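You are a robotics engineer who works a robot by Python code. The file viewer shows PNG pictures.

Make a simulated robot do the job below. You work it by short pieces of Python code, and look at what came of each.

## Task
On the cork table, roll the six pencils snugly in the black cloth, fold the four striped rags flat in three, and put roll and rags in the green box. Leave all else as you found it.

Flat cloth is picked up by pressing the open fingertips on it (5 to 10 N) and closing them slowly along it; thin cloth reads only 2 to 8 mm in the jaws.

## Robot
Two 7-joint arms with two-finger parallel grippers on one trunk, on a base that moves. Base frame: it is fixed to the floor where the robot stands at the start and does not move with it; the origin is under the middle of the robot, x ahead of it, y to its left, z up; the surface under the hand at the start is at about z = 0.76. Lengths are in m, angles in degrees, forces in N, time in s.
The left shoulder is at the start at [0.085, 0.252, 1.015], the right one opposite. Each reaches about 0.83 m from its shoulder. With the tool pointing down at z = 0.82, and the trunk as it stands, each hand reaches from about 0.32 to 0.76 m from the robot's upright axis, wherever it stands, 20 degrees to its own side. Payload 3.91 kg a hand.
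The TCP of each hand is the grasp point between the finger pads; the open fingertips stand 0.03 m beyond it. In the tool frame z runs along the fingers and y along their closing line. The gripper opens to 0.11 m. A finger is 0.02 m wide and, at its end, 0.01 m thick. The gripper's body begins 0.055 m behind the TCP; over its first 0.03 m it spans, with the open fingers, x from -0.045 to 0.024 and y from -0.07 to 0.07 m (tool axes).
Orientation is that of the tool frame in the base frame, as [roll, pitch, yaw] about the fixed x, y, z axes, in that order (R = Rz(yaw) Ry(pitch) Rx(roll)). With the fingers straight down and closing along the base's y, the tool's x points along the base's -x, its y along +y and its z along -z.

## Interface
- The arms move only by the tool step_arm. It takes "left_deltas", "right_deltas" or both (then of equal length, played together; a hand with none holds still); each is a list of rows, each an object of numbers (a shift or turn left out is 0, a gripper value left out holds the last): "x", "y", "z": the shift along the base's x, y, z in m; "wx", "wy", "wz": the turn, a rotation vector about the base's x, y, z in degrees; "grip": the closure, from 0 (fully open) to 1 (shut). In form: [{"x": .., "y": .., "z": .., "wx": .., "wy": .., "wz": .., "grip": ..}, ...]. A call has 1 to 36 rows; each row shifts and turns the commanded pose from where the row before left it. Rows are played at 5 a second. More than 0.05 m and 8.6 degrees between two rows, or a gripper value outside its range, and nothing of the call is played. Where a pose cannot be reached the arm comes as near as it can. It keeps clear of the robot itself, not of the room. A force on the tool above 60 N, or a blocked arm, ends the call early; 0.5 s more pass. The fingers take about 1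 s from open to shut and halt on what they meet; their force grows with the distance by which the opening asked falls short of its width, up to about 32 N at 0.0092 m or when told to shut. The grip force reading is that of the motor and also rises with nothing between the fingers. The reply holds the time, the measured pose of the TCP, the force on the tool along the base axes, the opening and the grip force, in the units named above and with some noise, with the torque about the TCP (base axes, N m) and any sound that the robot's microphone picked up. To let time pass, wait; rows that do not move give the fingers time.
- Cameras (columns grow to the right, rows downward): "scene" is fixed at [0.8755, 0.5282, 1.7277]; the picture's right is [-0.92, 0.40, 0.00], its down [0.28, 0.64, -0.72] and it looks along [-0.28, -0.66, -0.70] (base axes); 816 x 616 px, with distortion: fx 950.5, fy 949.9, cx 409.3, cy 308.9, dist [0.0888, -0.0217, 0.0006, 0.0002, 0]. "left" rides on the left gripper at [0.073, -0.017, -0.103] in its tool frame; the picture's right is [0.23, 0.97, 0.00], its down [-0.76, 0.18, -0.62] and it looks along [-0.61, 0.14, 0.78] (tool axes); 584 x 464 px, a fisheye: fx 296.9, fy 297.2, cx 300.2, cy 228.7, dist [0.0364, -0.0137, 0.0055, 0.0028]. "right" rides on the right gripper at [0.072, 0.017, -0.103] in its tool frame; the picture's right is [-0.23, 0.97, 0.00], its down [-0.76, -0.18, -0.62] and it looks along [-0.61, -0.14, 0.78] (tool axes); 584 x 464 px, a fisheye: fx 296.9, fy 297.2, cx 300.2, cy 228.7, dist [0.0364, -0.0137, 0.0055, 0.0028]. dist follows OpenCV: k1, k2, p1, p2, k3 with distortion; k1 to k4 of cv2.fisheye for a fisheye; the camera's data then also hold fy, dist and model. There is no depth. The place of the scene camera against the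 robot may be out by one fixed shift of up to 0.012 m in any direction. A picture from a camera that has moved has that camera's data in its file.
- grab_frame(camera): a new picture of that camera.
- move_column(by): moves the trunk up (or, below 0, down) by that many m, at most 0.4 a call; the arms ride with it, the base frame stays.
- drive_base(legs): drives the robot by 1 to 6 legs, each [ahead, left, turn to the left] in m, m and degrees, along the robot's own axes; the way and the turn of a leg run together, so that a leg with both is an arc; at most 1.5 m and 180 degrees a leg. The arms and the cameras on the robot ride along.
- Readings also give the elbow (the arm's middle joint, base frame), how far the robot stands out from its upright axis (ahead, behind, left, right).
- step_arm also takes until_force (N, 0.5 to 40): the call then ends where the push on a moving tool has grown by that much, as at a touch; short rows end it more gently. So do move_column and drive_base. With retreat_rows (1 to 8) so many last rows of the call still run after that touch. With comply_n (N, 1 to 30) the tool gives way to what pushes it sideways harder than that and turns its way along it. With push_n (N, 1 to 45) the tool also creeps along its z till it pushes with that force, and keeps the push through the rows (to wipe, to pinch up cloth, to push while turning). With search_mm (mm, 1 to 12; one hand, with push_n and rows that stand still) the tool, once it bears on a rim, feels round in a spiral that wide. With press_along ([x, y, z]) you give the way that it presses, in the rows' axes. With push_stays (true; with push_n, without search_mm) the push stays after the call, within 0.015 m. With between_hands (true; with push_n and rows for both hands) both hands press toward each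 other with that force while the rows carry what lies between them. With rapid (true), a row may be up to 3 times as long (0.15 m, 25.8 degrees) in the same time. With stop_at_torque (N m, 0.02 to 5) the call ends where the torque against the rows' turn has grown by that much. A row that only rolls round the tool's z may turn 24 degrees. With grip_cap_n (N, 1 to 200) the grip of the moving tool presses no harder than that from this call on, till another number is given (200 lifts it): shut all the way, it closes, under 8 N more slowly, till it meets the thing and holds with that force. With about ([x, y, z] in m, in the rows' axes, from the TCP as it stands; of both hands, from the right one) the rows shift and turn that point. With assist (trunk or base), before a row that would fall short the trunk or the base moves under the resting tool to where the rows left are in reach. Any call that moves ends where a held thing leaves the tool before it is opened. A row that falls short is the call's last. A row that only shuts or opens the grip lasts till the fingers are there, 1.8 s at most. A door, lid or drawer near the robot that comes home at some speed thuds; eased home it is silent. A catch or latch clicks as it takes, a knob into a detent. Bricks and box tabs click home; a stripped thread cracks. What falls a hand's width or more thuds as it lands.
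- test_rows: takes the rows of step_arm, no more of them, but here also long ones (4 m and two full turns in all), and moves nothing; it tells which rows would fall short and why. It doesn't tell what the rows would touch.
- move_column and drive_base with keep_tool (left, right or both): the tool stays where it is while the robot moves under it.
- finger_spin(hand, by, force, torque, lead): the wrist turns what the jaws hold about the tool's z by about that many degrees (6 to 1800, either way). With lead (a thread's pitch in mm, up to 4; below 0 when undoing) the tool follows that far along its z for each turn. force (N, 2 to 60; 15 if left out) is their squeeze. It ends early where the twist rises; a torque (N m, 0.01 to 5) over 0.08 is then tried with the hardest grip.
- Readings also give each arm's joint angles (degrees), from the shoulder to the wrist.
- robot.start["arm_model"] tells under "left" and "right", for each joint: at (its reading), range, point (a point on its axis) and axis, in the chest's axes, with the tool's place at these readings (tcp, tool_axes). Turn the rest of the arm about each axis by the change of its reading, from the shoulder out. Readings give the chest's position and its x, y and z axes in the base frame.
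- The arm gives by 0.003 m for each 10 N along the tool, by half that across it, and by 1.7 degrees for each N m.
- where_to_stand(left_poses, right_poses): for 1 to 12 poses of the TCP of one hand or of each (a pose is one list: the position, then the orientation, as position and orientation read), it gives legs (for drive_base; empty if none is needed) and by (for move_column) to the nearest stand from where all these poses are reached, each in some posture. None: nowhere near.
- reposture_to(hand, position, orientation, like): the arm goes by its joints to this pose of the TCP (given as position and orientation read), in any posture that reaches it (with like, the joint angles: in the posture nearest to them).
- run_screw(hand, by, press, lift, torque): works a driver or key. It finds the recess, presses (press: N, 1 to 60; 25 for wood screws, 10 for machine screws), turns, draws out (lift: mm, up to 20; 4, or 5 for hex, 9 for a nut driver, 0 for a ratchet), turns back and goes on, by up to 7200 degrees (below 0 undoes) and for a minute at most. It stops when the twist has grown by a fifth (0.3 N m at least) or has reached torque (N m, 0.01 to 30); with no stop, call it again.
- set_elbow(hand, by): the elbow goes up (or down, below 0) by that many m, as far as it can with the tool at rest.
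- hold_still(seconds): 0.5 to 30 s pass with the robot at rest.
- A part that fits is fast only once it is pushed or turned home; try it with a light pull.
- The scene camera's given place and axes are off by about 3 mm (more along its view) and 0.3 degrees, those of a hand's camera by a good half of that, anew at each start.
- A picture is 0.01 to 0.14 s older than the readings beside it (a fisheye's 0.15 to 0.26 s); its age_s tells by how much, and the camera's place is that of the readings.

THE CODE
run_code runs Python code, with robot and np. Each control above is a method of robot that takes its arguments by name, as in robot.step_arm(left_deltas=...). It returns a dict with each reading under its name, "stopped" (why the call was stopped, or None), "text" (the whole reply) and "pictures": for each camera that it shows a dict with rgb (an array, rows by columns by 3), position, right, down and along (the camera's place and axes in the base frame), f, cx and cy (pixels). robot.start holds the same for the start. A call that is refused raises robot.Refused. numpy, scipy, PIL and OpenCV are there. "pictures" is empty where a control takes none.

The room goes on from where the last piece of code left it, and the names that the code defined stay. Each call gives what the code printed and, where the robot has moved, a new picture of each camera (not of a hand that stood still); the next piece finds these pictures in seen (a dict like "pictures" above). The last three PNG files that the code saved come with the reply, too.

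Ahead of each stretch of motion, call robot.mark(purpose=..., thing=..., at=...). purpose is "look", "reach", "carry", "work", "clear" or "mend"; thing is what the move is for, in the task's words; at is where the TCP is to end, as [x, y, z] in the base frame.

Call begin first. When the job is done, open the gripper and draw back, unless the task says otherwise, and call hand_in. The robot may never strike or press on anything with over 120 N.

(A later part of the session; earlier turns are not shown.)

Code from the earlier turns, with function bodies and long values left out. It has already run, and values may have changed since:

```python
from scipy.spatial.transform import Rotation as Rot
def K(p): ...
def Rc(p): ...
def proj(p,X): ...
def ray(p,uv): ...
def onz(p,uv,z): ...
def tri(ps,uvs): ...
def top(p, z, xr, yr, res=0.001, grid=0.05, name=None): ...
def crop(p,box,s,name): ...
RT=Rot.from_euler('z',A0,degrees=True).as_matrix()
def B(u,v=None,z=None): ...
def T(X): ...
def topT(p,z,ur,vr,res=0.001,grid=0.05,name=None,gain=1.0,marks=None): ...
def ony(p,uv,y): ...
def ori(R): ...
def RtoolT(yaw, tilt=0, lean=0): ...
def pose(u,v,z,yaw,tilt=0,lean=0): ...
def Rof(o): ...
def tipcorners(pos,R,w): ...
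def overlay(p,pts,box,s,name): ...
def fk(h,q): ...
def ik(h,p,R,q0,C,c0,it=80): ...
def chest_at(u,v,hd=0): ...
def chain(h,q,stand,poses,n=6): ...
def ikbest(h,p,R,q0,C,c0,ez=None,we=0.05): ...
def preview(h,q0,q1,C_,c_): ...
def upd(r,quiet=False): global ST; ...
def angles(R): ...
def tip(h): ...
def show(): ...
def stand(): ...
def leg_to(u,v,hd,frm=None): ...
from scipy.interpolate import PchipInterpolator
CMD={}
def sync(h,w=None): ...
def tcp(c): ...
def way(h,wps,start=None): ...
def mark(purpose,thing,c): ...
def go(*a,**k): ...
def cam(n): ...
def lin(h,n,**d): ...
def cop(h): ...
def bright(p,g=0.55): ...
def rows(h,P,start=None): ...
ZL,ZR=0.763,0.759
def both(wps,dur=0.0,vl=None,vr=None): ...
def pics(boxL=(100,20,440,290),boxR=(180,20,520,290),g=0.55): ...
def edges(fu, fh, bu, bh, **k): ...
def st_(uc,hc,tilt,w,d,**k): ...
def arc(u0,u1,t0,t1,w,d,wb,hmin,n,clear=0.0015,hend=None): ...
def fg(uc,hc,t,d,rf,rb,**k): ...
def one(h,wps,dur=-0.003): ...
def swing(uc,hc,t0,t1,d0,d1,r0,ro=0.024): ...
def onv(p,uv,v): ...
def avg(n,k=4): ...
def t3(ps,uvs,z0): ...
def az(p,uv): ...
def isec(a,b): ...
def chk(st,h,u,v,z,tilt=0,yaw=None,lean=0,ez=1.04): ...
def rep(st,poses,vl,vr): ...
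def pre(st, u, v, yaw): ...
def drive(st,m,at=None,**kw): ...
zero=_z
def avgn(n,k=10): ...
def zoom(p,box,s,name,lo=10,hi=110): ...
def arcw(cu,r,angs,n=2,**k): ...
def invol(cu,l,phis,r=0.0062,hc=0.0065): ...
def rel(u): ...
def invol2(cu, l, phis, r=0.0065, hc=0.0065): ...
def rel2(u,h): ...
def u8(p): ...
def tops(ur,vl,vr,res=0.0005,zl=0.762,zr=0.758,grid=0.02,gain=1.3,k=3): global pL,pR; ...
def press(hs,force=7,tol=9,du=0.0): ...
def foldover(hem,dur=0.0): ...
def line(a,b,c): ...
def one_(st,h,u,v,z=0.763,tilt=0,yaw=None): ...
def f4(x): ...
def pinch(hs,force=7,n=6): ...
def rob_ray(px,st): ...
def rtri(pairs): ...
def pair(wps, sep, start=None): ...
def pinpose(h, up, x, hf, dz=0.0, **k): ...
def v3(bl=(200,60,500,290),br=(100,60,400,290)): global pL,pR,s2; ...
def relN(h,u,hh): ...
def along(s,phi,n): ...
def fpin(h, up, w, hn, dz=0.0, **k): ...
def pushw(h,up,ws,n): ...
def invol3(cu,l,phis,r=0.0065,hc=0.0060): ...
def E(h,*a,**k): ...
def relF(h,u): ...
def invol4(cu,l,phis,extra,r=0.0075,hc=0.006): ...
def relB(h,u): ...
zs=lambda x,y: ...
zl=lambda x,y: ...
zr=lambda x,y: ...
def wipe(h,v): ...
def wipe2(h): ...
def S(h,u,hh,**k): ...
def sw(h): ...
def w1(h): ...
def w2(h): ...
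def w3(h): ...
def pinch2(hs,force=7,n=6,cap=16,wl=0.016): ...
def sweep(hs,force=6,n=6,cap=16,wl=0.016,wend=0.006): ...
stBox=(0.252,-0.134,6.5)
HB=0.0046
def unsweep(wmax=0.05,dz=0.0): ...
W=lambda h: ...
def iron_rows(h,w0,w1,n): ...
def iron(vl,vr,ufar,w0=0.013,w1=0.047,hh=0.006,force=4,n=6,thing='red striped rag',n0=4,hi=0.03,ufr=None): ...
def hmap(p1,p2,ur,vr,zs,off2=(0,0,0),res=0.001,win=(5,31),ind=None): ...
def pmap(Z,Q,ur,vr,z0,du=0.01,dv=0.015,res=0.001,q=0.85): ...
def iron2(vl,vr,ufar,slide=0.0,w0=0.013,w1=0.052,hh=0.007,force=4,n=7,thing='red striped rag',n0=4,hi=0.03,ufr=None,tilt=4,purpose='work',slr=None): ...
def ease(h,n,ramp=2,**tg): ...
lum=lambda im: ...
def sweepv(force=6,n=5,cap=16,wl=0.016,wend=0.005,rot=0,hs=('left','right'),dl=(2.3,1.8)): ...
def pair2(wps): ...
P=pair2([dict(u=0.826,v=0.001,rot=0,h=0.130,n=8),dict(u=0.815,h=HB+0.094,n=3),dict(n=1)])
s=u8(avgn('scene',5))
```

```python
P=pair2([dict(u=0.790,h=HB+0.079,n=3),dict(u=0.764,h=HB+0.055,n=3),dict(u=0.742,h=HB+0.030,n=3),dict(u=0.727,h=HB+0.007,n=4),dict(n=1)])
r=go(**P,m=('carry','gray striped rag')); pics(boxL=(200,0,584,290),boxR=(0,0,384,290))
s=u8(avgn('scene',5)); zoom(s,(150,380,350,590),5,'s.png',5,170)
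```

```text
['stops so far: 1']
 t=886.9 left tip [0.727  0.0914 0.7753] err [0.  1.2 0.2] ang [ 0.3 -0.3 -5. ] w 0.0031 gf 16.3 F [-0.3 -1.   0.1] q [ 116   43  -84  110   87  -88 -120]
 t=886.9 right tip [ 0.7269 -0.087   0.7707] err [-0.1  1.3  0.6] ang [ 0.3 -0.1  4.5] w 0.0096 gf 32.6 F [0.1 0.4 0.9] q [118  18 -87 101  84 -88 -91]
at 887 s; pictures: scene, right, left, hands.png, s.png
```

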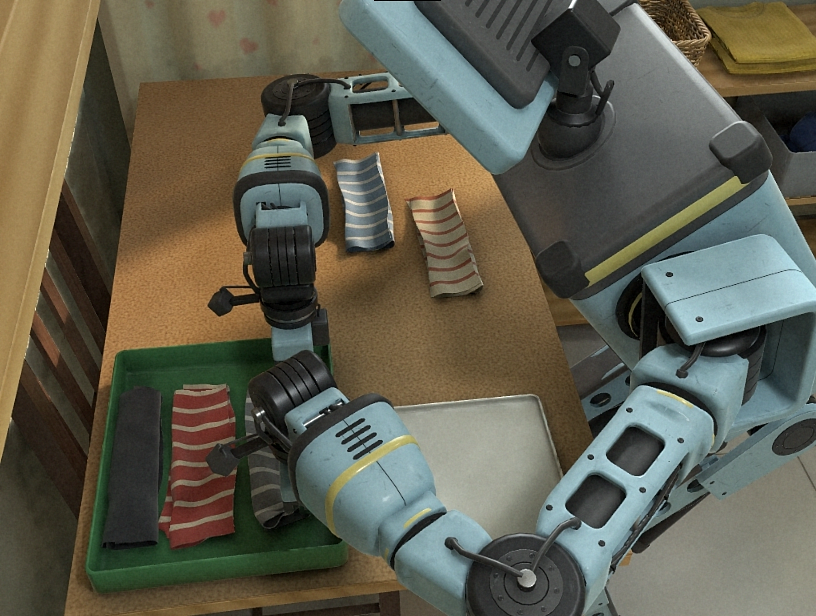

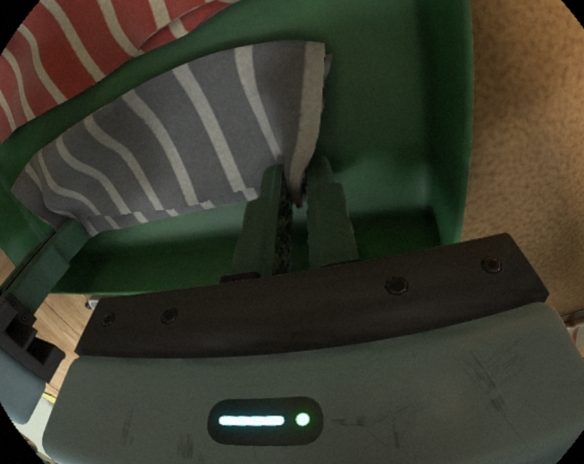

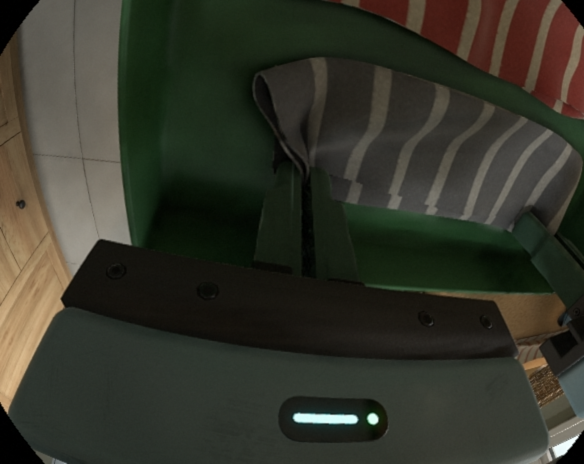

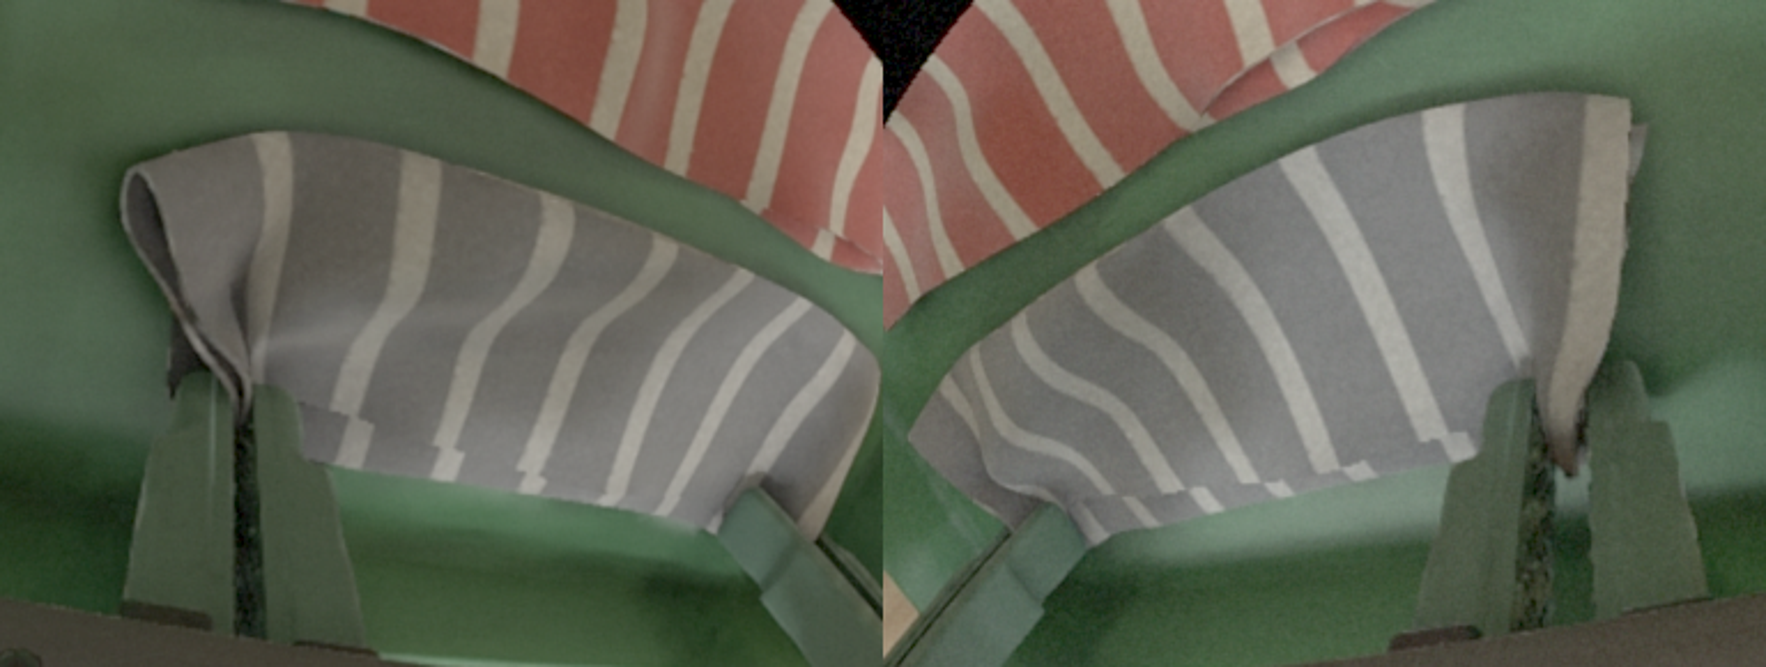

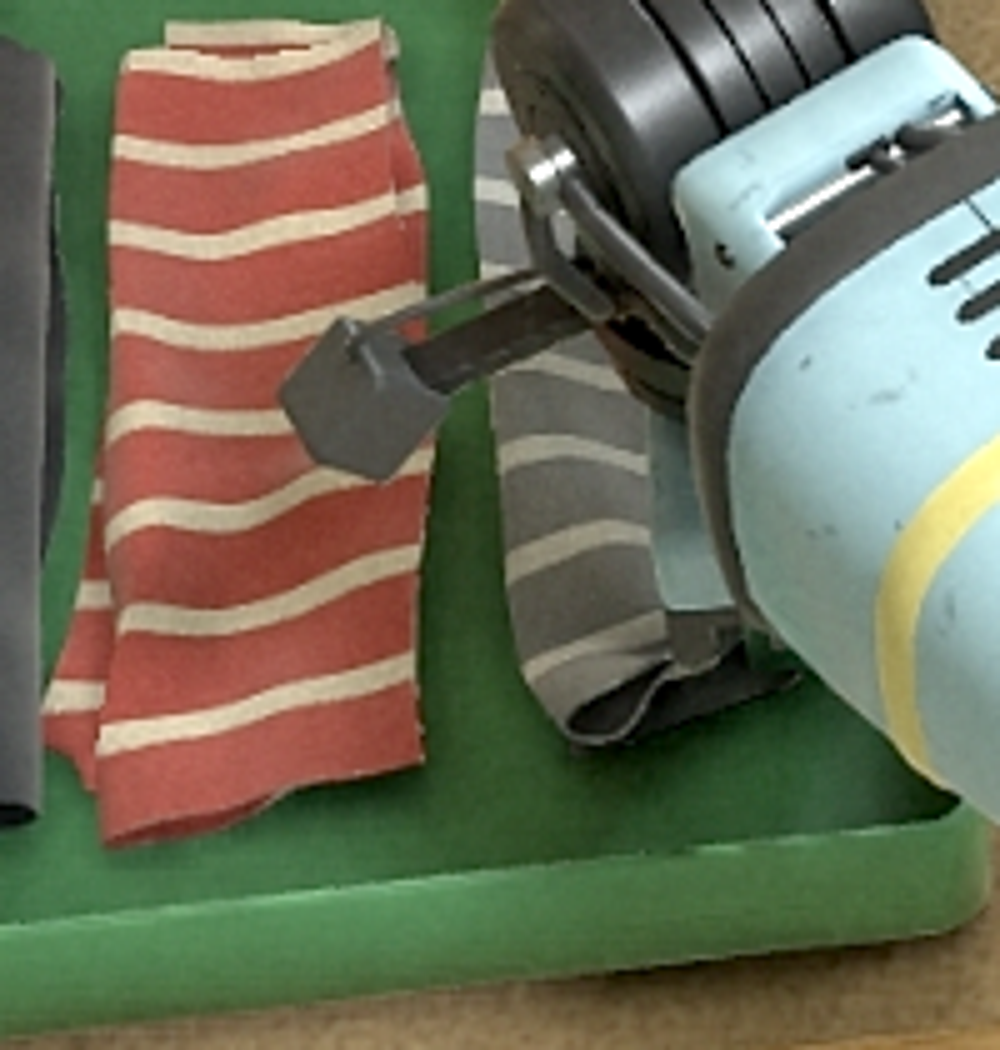

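```python
def unsweepv(wmax=0.042,w0=(0.003,0.009),up=0.065,dz=0.003):
    out={}
    for h,K,sg,w_ in (('left','L',1,w0[0]),('right','R',-1,w0[1])):
        c=CMD[h].copy(); ws=[0.015,0.024,0.033,wmax,wmax]
        rows_=[np.r_[c[0],c[1]+sg*(w-w_)/2,c[2]+dz*(i+1)/len(ws),c[3:6],w] for i,w in enumerate(ws)]
        e=rows_[-1].copy()
        if up:
            for f in (0.12,0.35,0.65,0.9,1,1): rows_.append(np.r_[e[0],e[1],e[2]+up*f,e[3:]])
        out[K]=np.array(rows_)
    return out
r=go(**unsweepv(),m=('clear','gray striped rag'))
tops((0.69,0.91),(-0.02,0.16),(-0.16,0.02),res=0.0003,zl=0.774,zr=0.771,gain=2.2)
s=u8(avgn('scene',5)); zoom(s,(150,380,350,590),5,'s.png',5,170); pics(boxL=(200,0,584,290),boxR=(0,0,384,290))
```

```text
['stops so far: 1']
 t=889.5 left tip [0.7273 0.1112 0.8431] err [0.3 1.4 0. ] ang [ 0.3 -0.3 -5. ] w 0.0416 gf 0.0 F [-0.3 -0.8 -0.5] q [ 123   45  -80  109   94  -94 -122]
 t=889.5 right tip [ 0.7269 -0.1039  0.8389] err [-0.1  0.9  0.8] ang [ 0.3 -0.1  4.5] w 0.0416 gf 0.1 F [0.1 0.5 0.6] q [124  20 -82 104  91 -93 -91]
at 889 s; pictures: scene, right, left, top.png, s.png, hands.png
```

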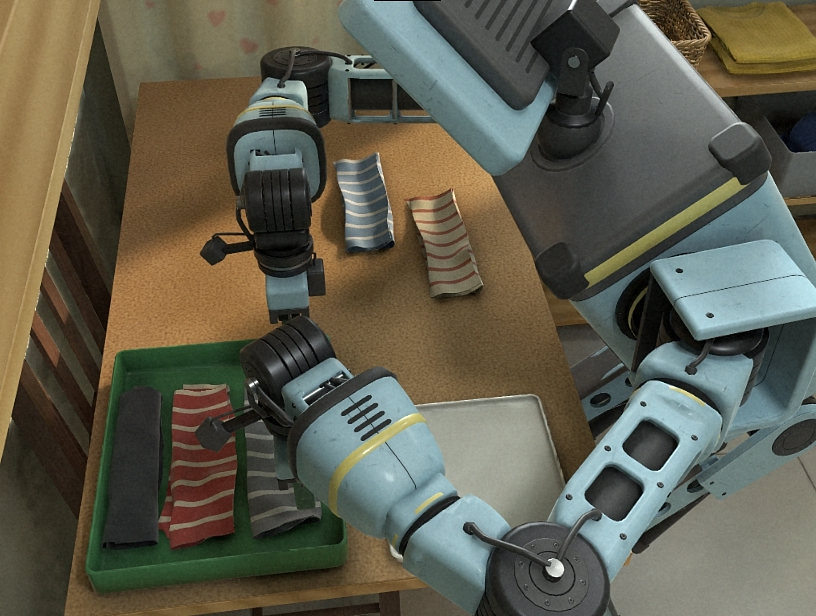

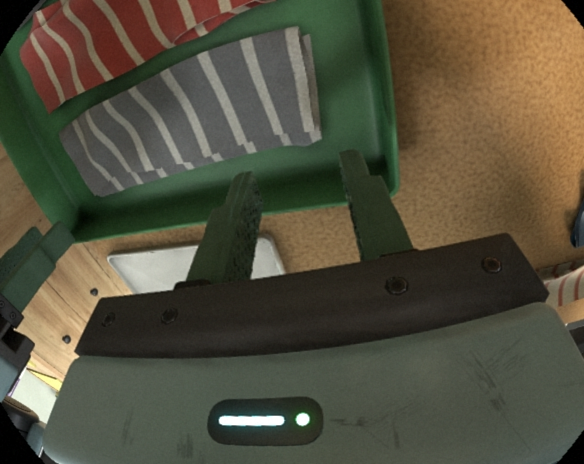

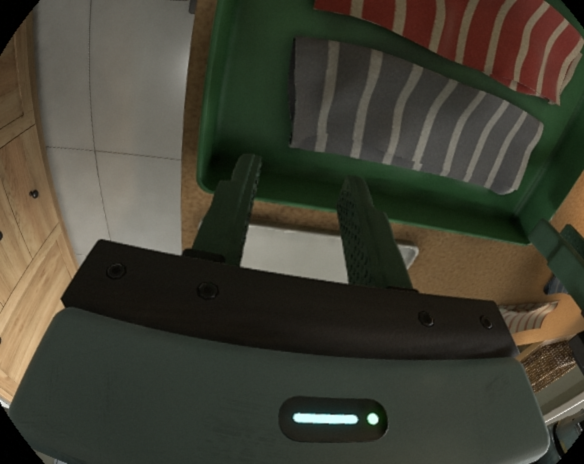

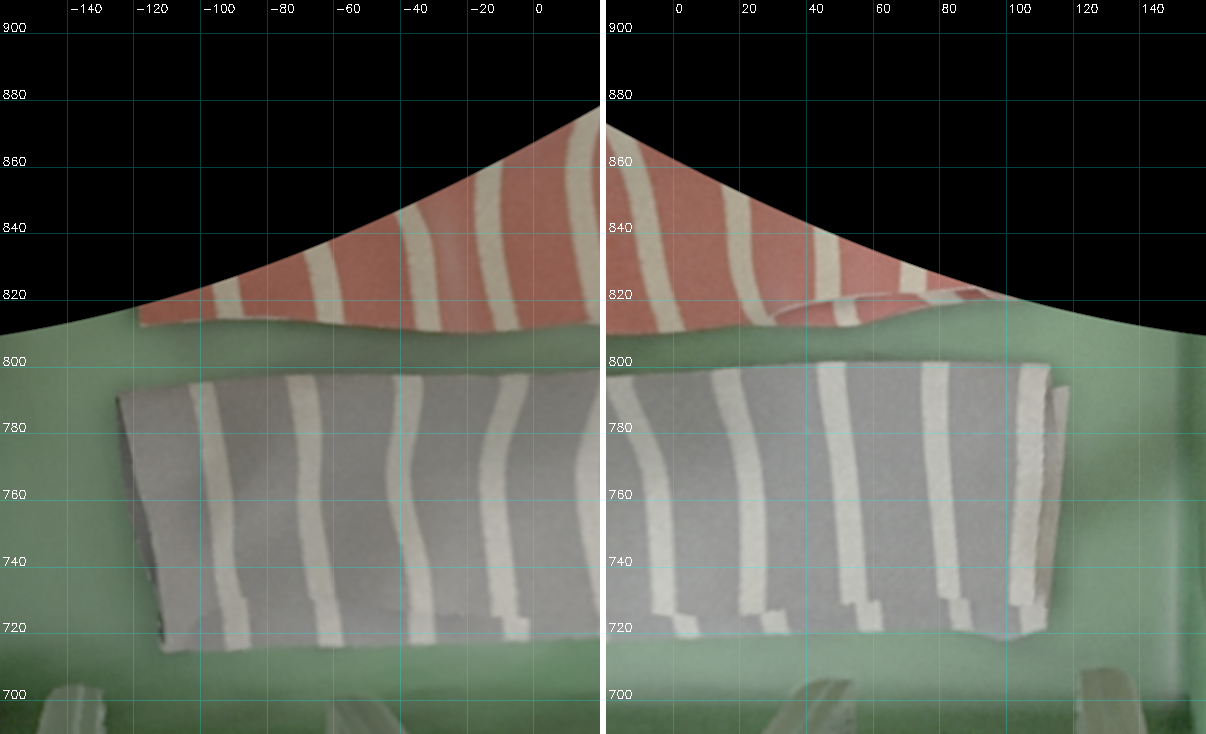

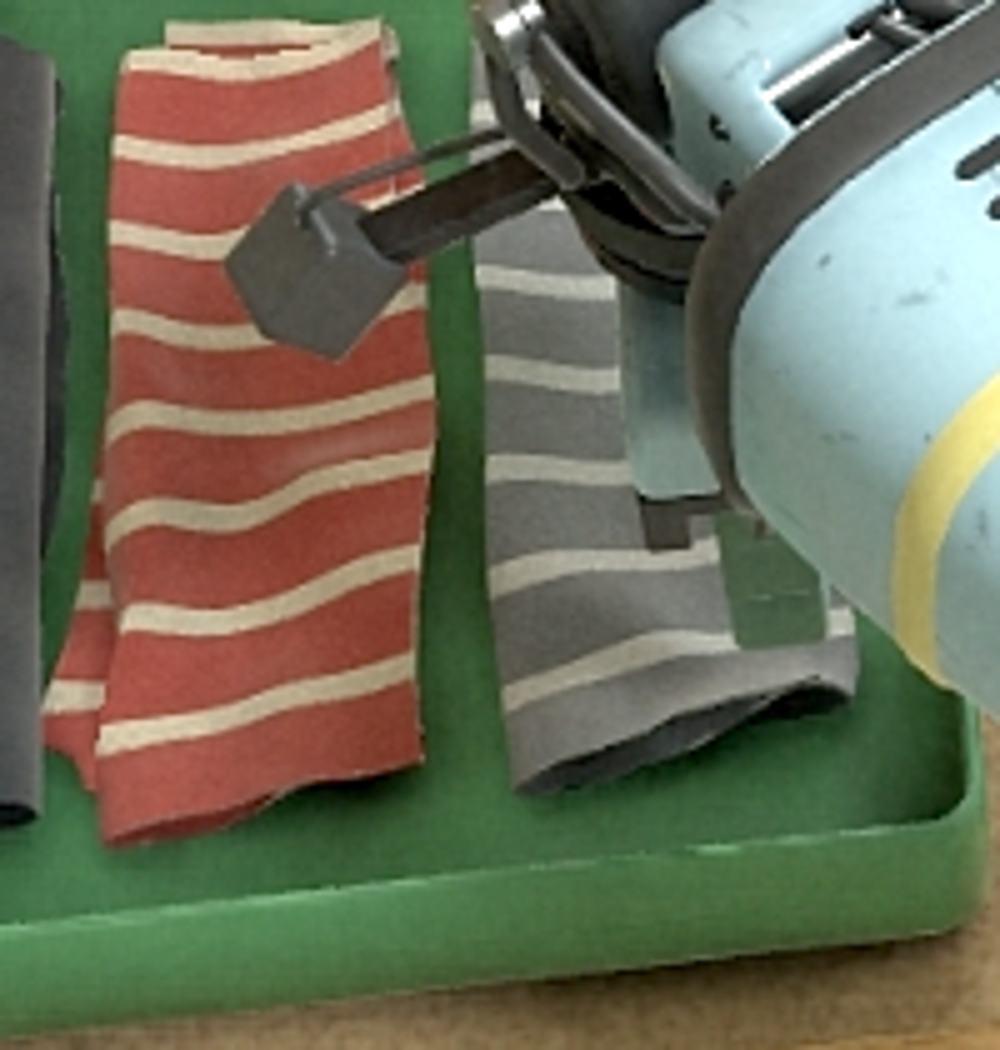

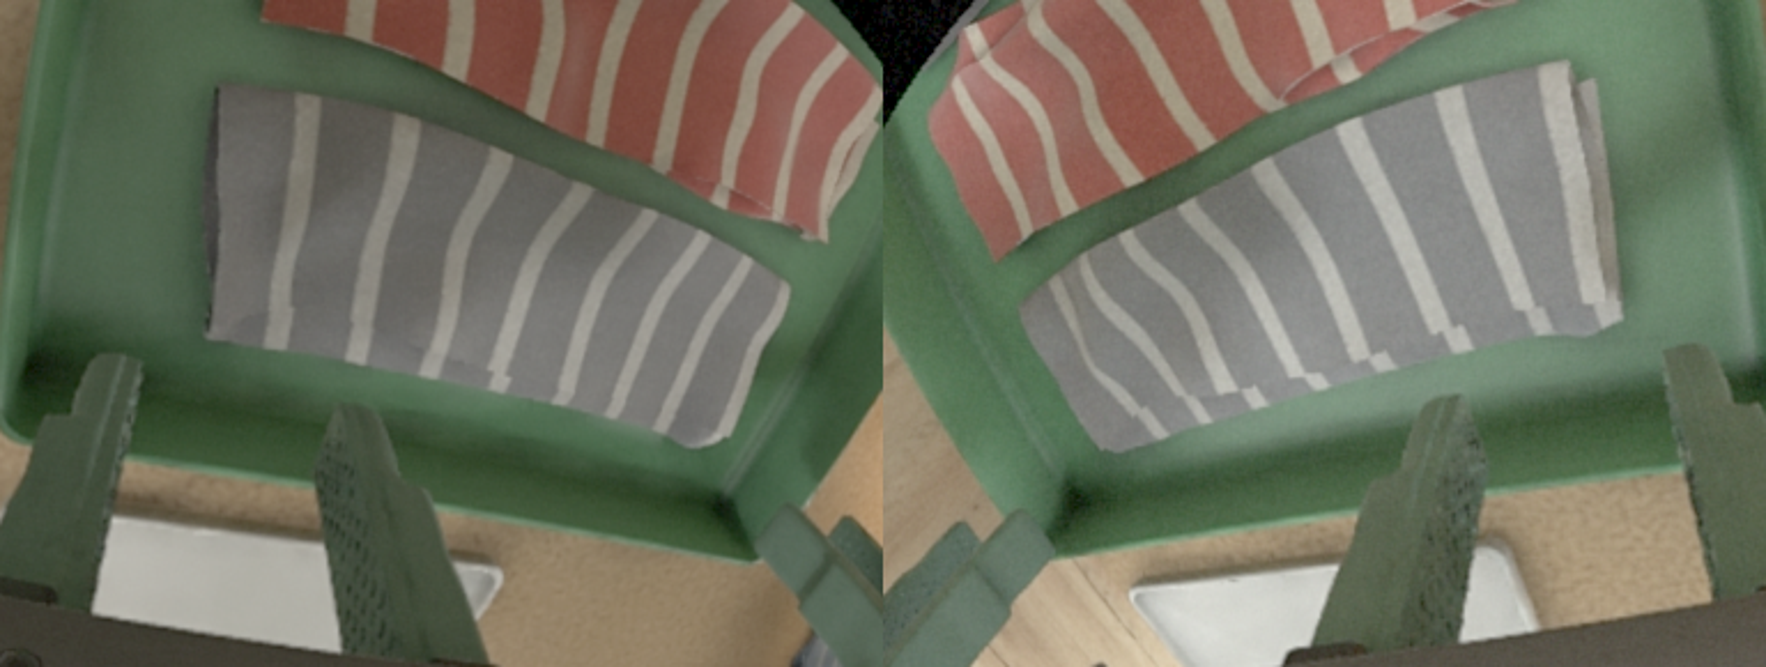

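```python
pL=u8(avgn('left',8)); pR=u8(avgn('right',8))
ur=(0.712,0.805); vr=(-0.125,0.13)
Z,Q=hmap(pL,pR,ur,vr,np.arange(0.766,0.795,0.001),off2=(0,0,-0.004),ind=lum); pmap(Z,Q,ur,vr,0.768,q=0.7)
sS=u8(avgn('scene',8))
topT(sS,0.768,(0.42,0.68),(-0.65,-0.22),0.0004,grid=0.02,name='s.png',gain=1.2);
```

```text
115  100   85   70   55   40   25   10   -5  -20  -35  -50  -65  -80  -95 -110
0.800    -1    0   -2   -2    .    .   11   -2   13   12   10    9   27    6    6    5
0.790    18    0   21    9   11   12   12   12   11   10    8    7   26    6    6    8
0.780     6    2   22    9    9    8    7    6    6    5    5    4    4    4    5    8
0.770     7    4    .    7   24    3    2    2    2    2    2    2    2    3    4    6
0.760     8    7    .    3    2    1    1    1    1    1    1   22    2    2    .    8
0.750    10    6    6    1   22    3   22    1   22    2    2    2    2    3    .   12
0.740    11    .    2   21   21    6   23    1   23   23   23    2    2    3    .   15
0.730    12   12    1   19   19   20   20    2    2    5    4    3    2    2    .   13
0.720     .   27   -1   -1    0    0    0    0    0    1    1    0    0   27    9    9
at 889 s; pictures: s.png
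```

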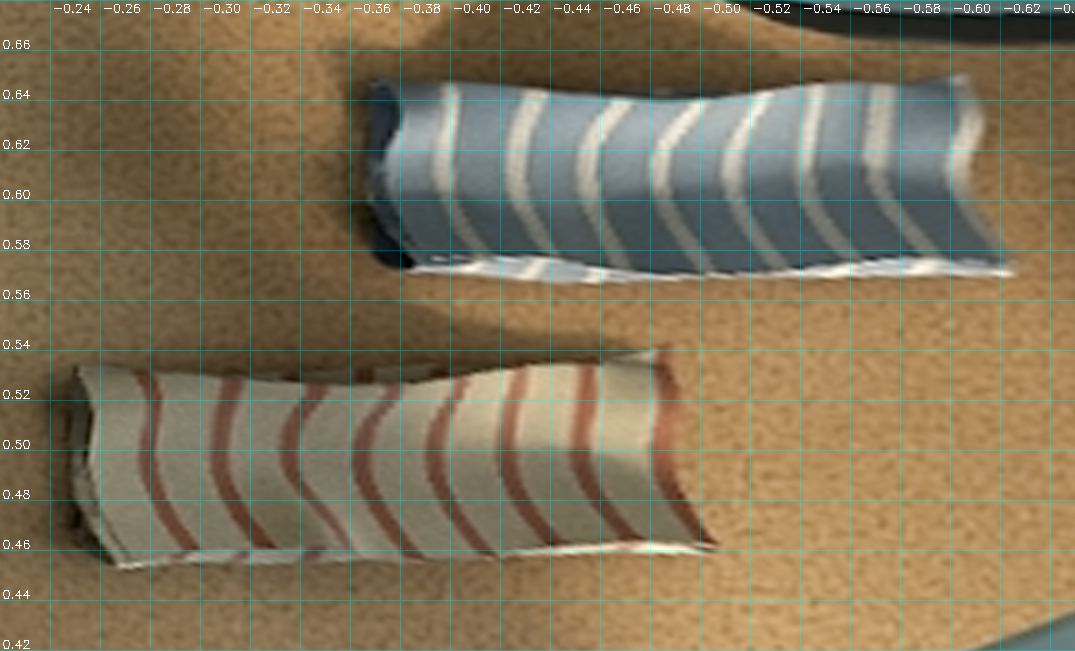

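```python
def trystand(st,u,vl,vr):
    a=pre(st,u,vl,0); b=pre(st,u,vr,0)
    print(st,end=' ')
    go(L=[dict(z=ZL+0.15,n=2),dict(**a,n=10),dict(z=ZL,n=5)],R=[dict(z=ZR+0.15,n=2),dict(**b,n=10),dict(z=ZR,n=5)],test=True)
for st in ((0.16,-0.28,-12),(0.13,-0.30,-12),(0.13,-0.33,-10)): trystand(st,0.573,-0.383,-0.60)
for st in ((0.08,-0.22,-8),(0.06,-0.24,-8),(0.04,-0.24,-8)): trystand(st,0.46,-0.265,-0.483)
```

```text
(0.16, -0.28, -12) every row is in reach
(0.13, -0.3, -12) every row is in reach
(0.13, -0.33, -10) every row is in reach
(0.08, -0.22, -8) every row is in reach
(0.06, -0.24, -8) every row is in reach
(0.04, -0.24, -8) every row is in reach
at 889 s; pictures: scene
```

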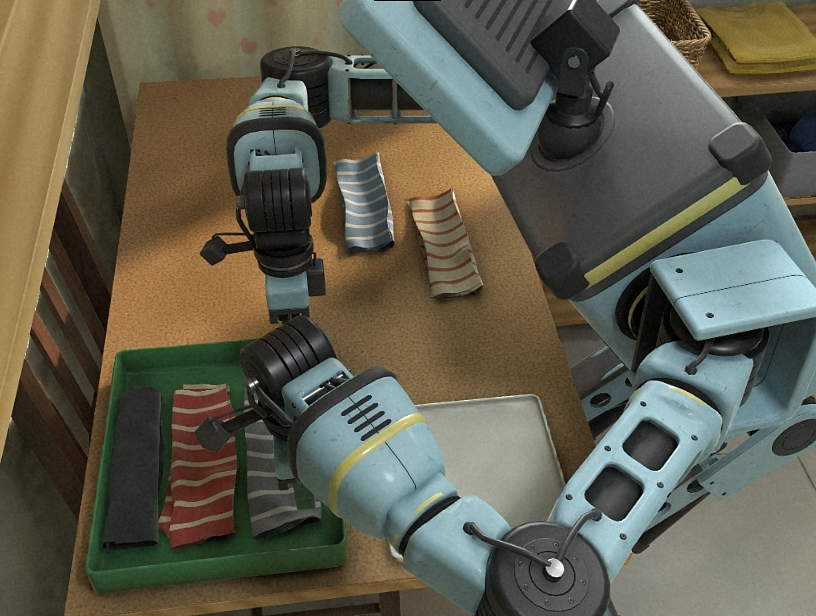

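```python
stBlue=(0.14,-0.29,-12)
drive(stBlue,('reach','blue striped rag'),at=(0.576,-0.383,ZL+0.08))
PL=ease('left',8,u=0.576,v=-0.383,yaw=0,z=ZL+0.065,tilt=0,lean=-3.2,w=0.042); PR=ease('right',8,u=0.576,v=-0.600,yaw=0,z=ZR+0.065,tilt=0,lean=3.0,w=0.042)
r=go(L=np.r_[PL,PL[-1:]],R=np.r_[PR,PR[-1:]],m=('reach','blue striped rag'),grip_cap_n=200); show()
tops((0.535,0.675),(-0.50,-0.34),(-0.65,-0.49),res=0.0003,zl=0.774,zr=0.770,gain=1.3,k=6)
zoom(pL,(260,25,390,185),6,'l.png',15,170); zoom(pR,(220,25,350,185),6,'r.png',15,170)
```

```text
stopped None stand [  0.14   -0.298 -12.2  ]
   ['stops so far: 1']
 t=894.0 left tip [ 0.5757 -0.3825  0.8282] err [-0.3  0.5  0.2] ang [ 0.   0.1 -3.4] w 0.0416 gf 0.1 F [-0.5 -0.8 -0.7] q [124  17 -84 107  90 -92 -78]
 t=894.0 right tip [ 0.576  -0.6004  0.8235] err [ 0.  -0.4 -0.5] ang [-0.2 -0.1  3.1] w 0.0416 gf 0.1 F [0.5 0.5 0.6] q [ 121   48  -81  112   92  -94 -129]
 t=894.0 left tip [ 0.5757 -0.3825  0.8282] ang [ 0.   0.1 -3.4] w 0.0416 gf 0.1 F [-0.5 -0.8 -0.7] q [124  17 -84 107  90 -92 -78] el [ 0.61 -0.06  1.02]
 t=894.0 right tip [ 0.576  -0.6004  0.8235] ang [-0.2 -0.1  3.1] w 0.0416 gf 0.1 F [0.5 0.5 0.6] q [ 121   48  -81  112   92  -94 -129] el [ 0.36 -0.83  1.01]
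at 894 s; pictures: scene, right, left, top.png, l.png, r.png
```

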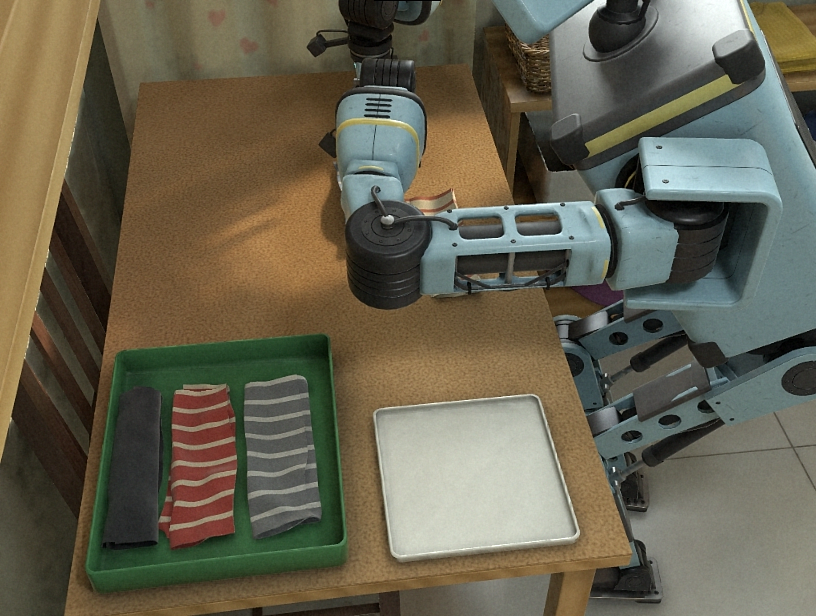

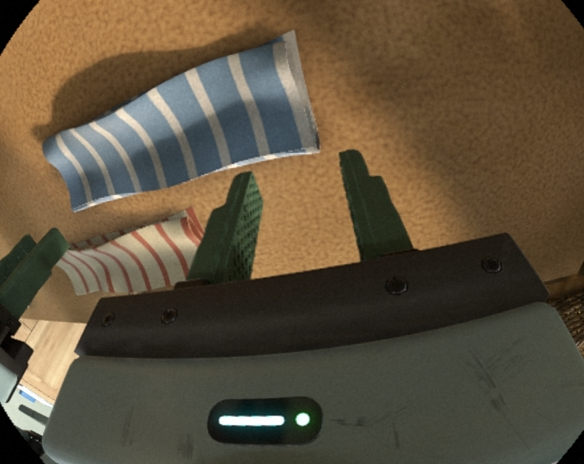

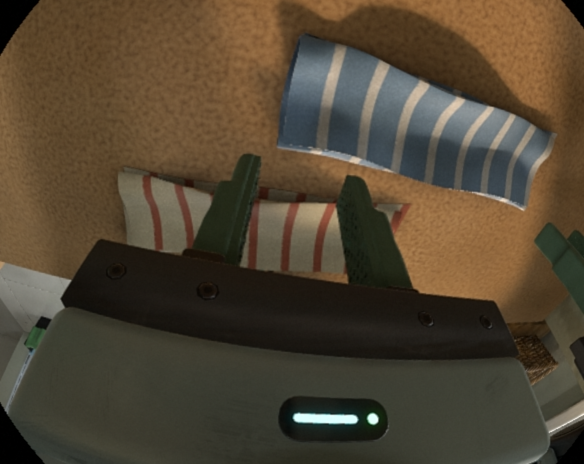

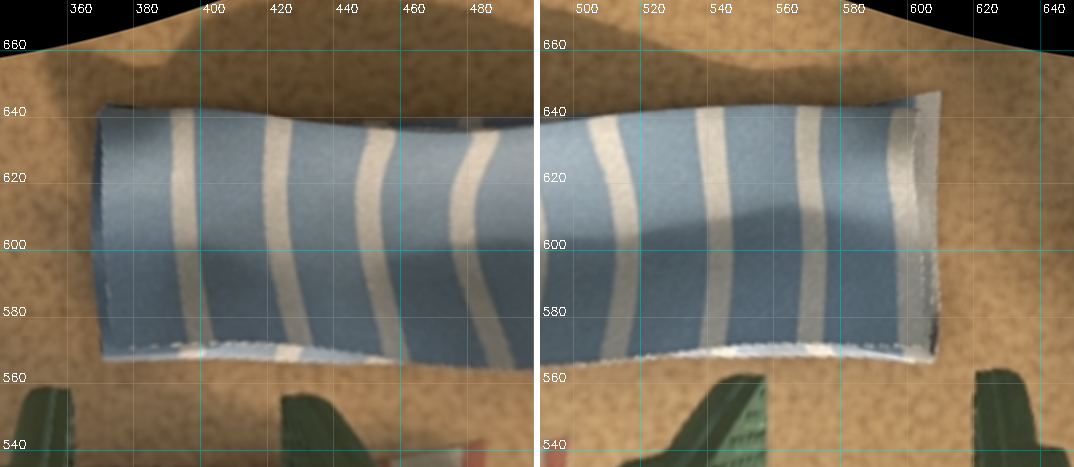

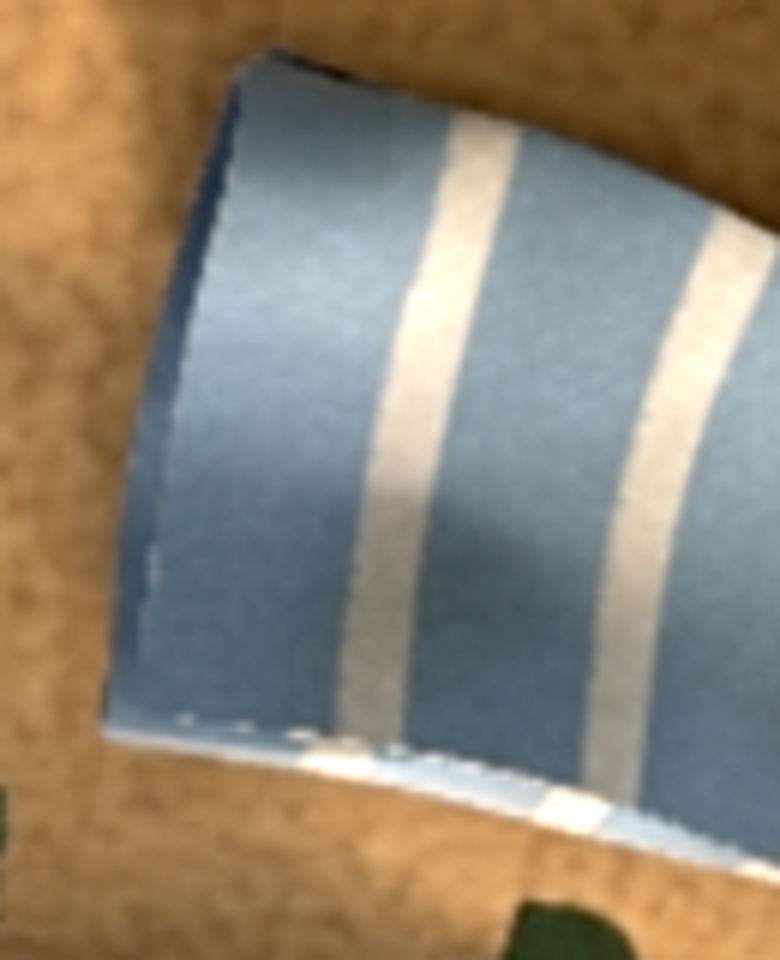

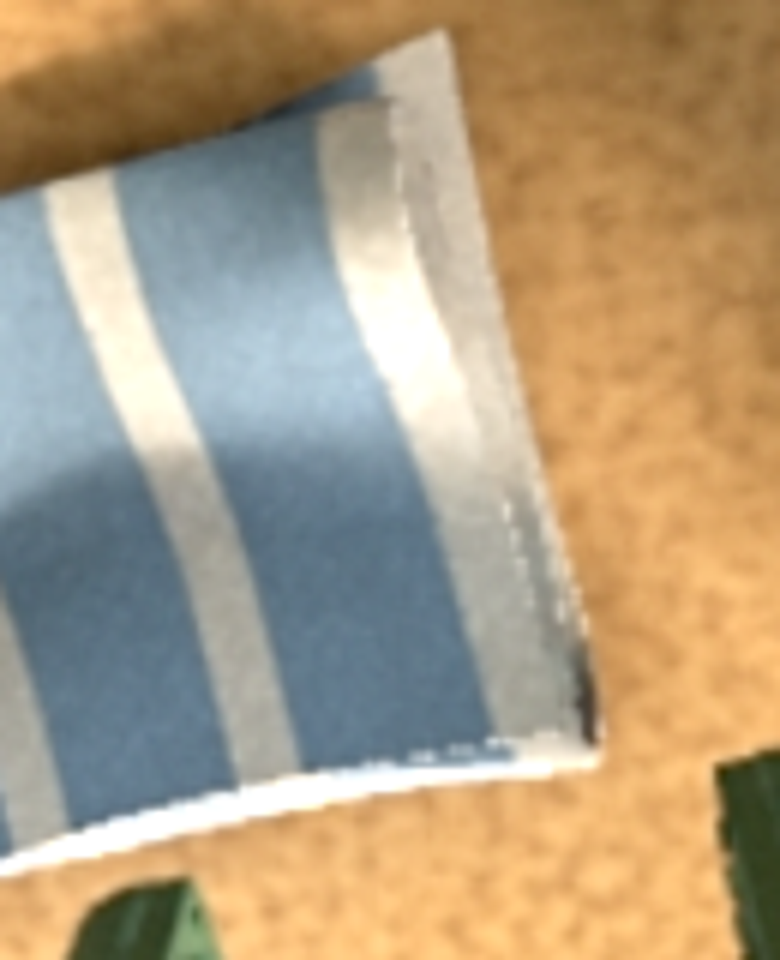

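```python
r=go(L=[dict(u=0.579,v=-0.3835,z=ZL+0.005,n=5),dict(n=1)],R=[dict(u=0.579,v=-0.595,z=ZR+0.005,n=5),dict(n=1)],m=('reach','blue striped rag'),quiet=True)
zero(); mark('work','blue striped rag',CMD['left'])
go(L=[dict(dz=-0.002,n=1),dict(n=5)],R=[dict(dz=-0.002,n=1),dict(n=5)],push_n=6,quiet=True)
print({h:cop(h) for h in ('left','right')}); show(); pics(boxL=(200,0,584,290),boxR=(0,0,384,290))
```

```text
['stops so far: 1']
   ['stops so far: 1']
{'left': array([8.7, 3.9]), 'right': array([10.3, -3.3])}
 t=896.8 left tip [ 0.5796 -0.3836  0.7628] ang [-0.  -0.1 -3.5] w 0.0416 gf 0.0 F [-0.6 -0.2  6.9] q [117  17 -88 106  82 -88 -79] el [ 0.61 -0.06  0.98]
 t=896.8 right tip [ 0.5792 -0.5948  0.7594] ang [-0.2 -0.2  2.9] w 0.0416 gf 0.2 F [0.4 0.1 4.8] q [ 114   47  -84  111   84  -89 -129] el [ 0.36 -0.83  0.98]
at 897 s; pictures: scene, right, left, hands.png
```

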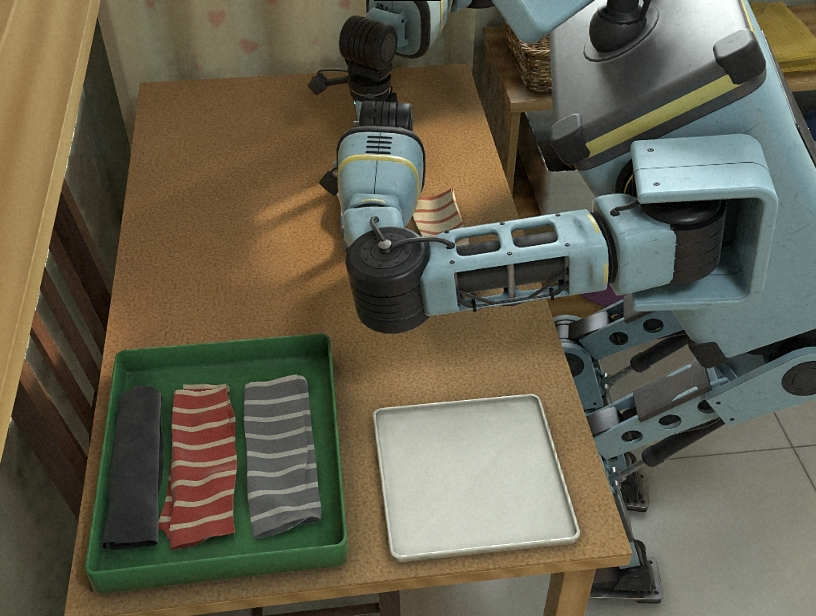

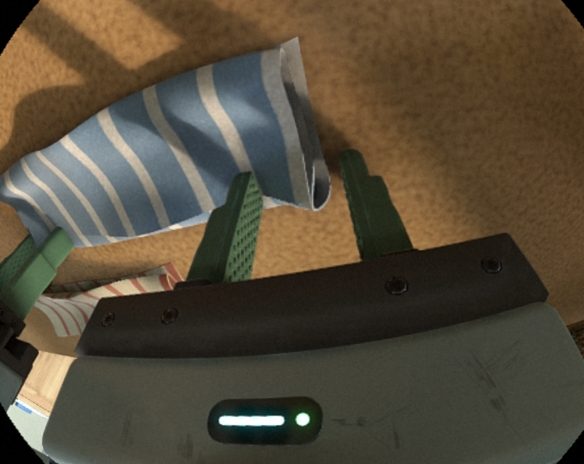

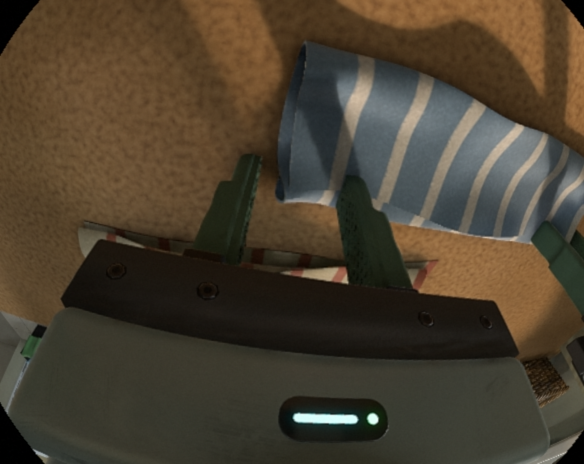

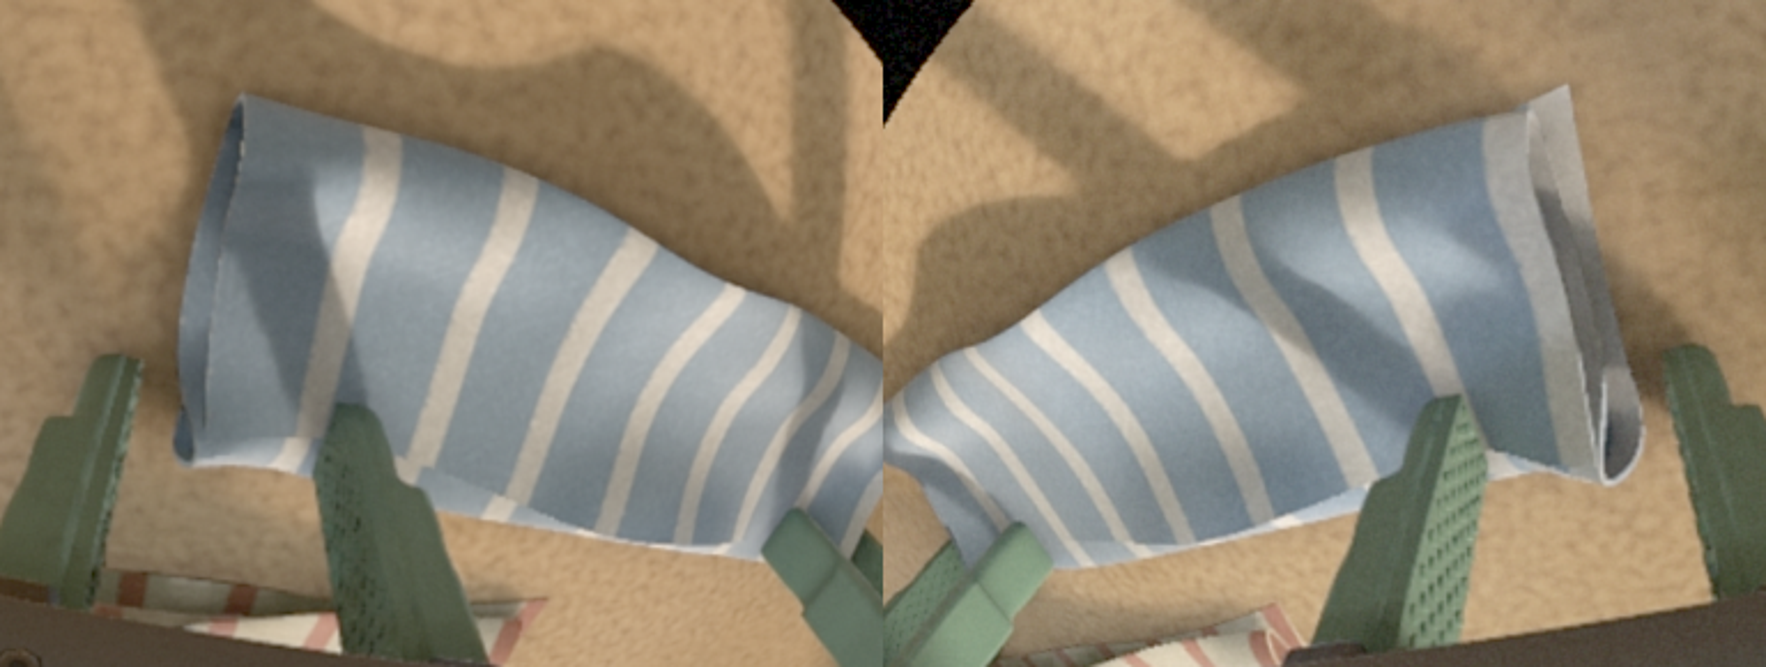

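```python
for h in ('left','right'): CMD[h][6]=0.042
r=sweepv(n=6,cap=200,dl=(1.7,1.6))
for h in ('left','right'): CMD[h][6]=0.0; CMD[h][2]-=0.002
r=go(L=[dict(dz=0.005,n=2),dict(dz=0.028,du=0.006,n=4),dict(n=1)],R=[dict(dz=0.005,n=2),dict(dz=0.028,du=0.006,n=4),dict(n=1)],m=('carry','blue striped rag'))
pics(boxL=(200,0,584,290),boxR=(0,0,384,290))
```

```text
['stops so far: 1']
 t=899.1 left tip [ 0.5787 -0.4023  0.7654] err [0. 0. 0.] ang [ 0.2 -0.1 -5.4] w 0.0034 gf 31.8 F [-2.1 -1.8  6.1] q [117  15 -88 104  82 -87 -79]
 t=899.1 right tip [ 0.5795 -0.5771  0.7598] err [0. 0. 0.] ang [-0.1 -0.2  4.6] w 0.0073 gf 6.7 F [-0.6 -2.   6.7] q [ 114   46  -83  111   85  -88 -127]
   ['stops so far: 1']
 t=900.6 left tip [ 0.586  -0.4021  0.7956] err [ 1.3  0.2 -0.8] ang [ 0.2 -0.2 -5.2] w 0.0034 gf 31.5 F [-0.6 -0.8 -1.1] q [119  15 -85 103  85 -90 -80]
 t=900.6 right tip [ 0.5855 -0.5765  0.79  ] err [-0.   0.6 -0.8] ang [-0.1 -0.   4.7] w 0.0070 gf 5.4 F [0.1 0.3 0.5] q [ 116   45  -81  110   88  -91 -128]
at 901 s; pictures: scene, right, left, hands.png
```

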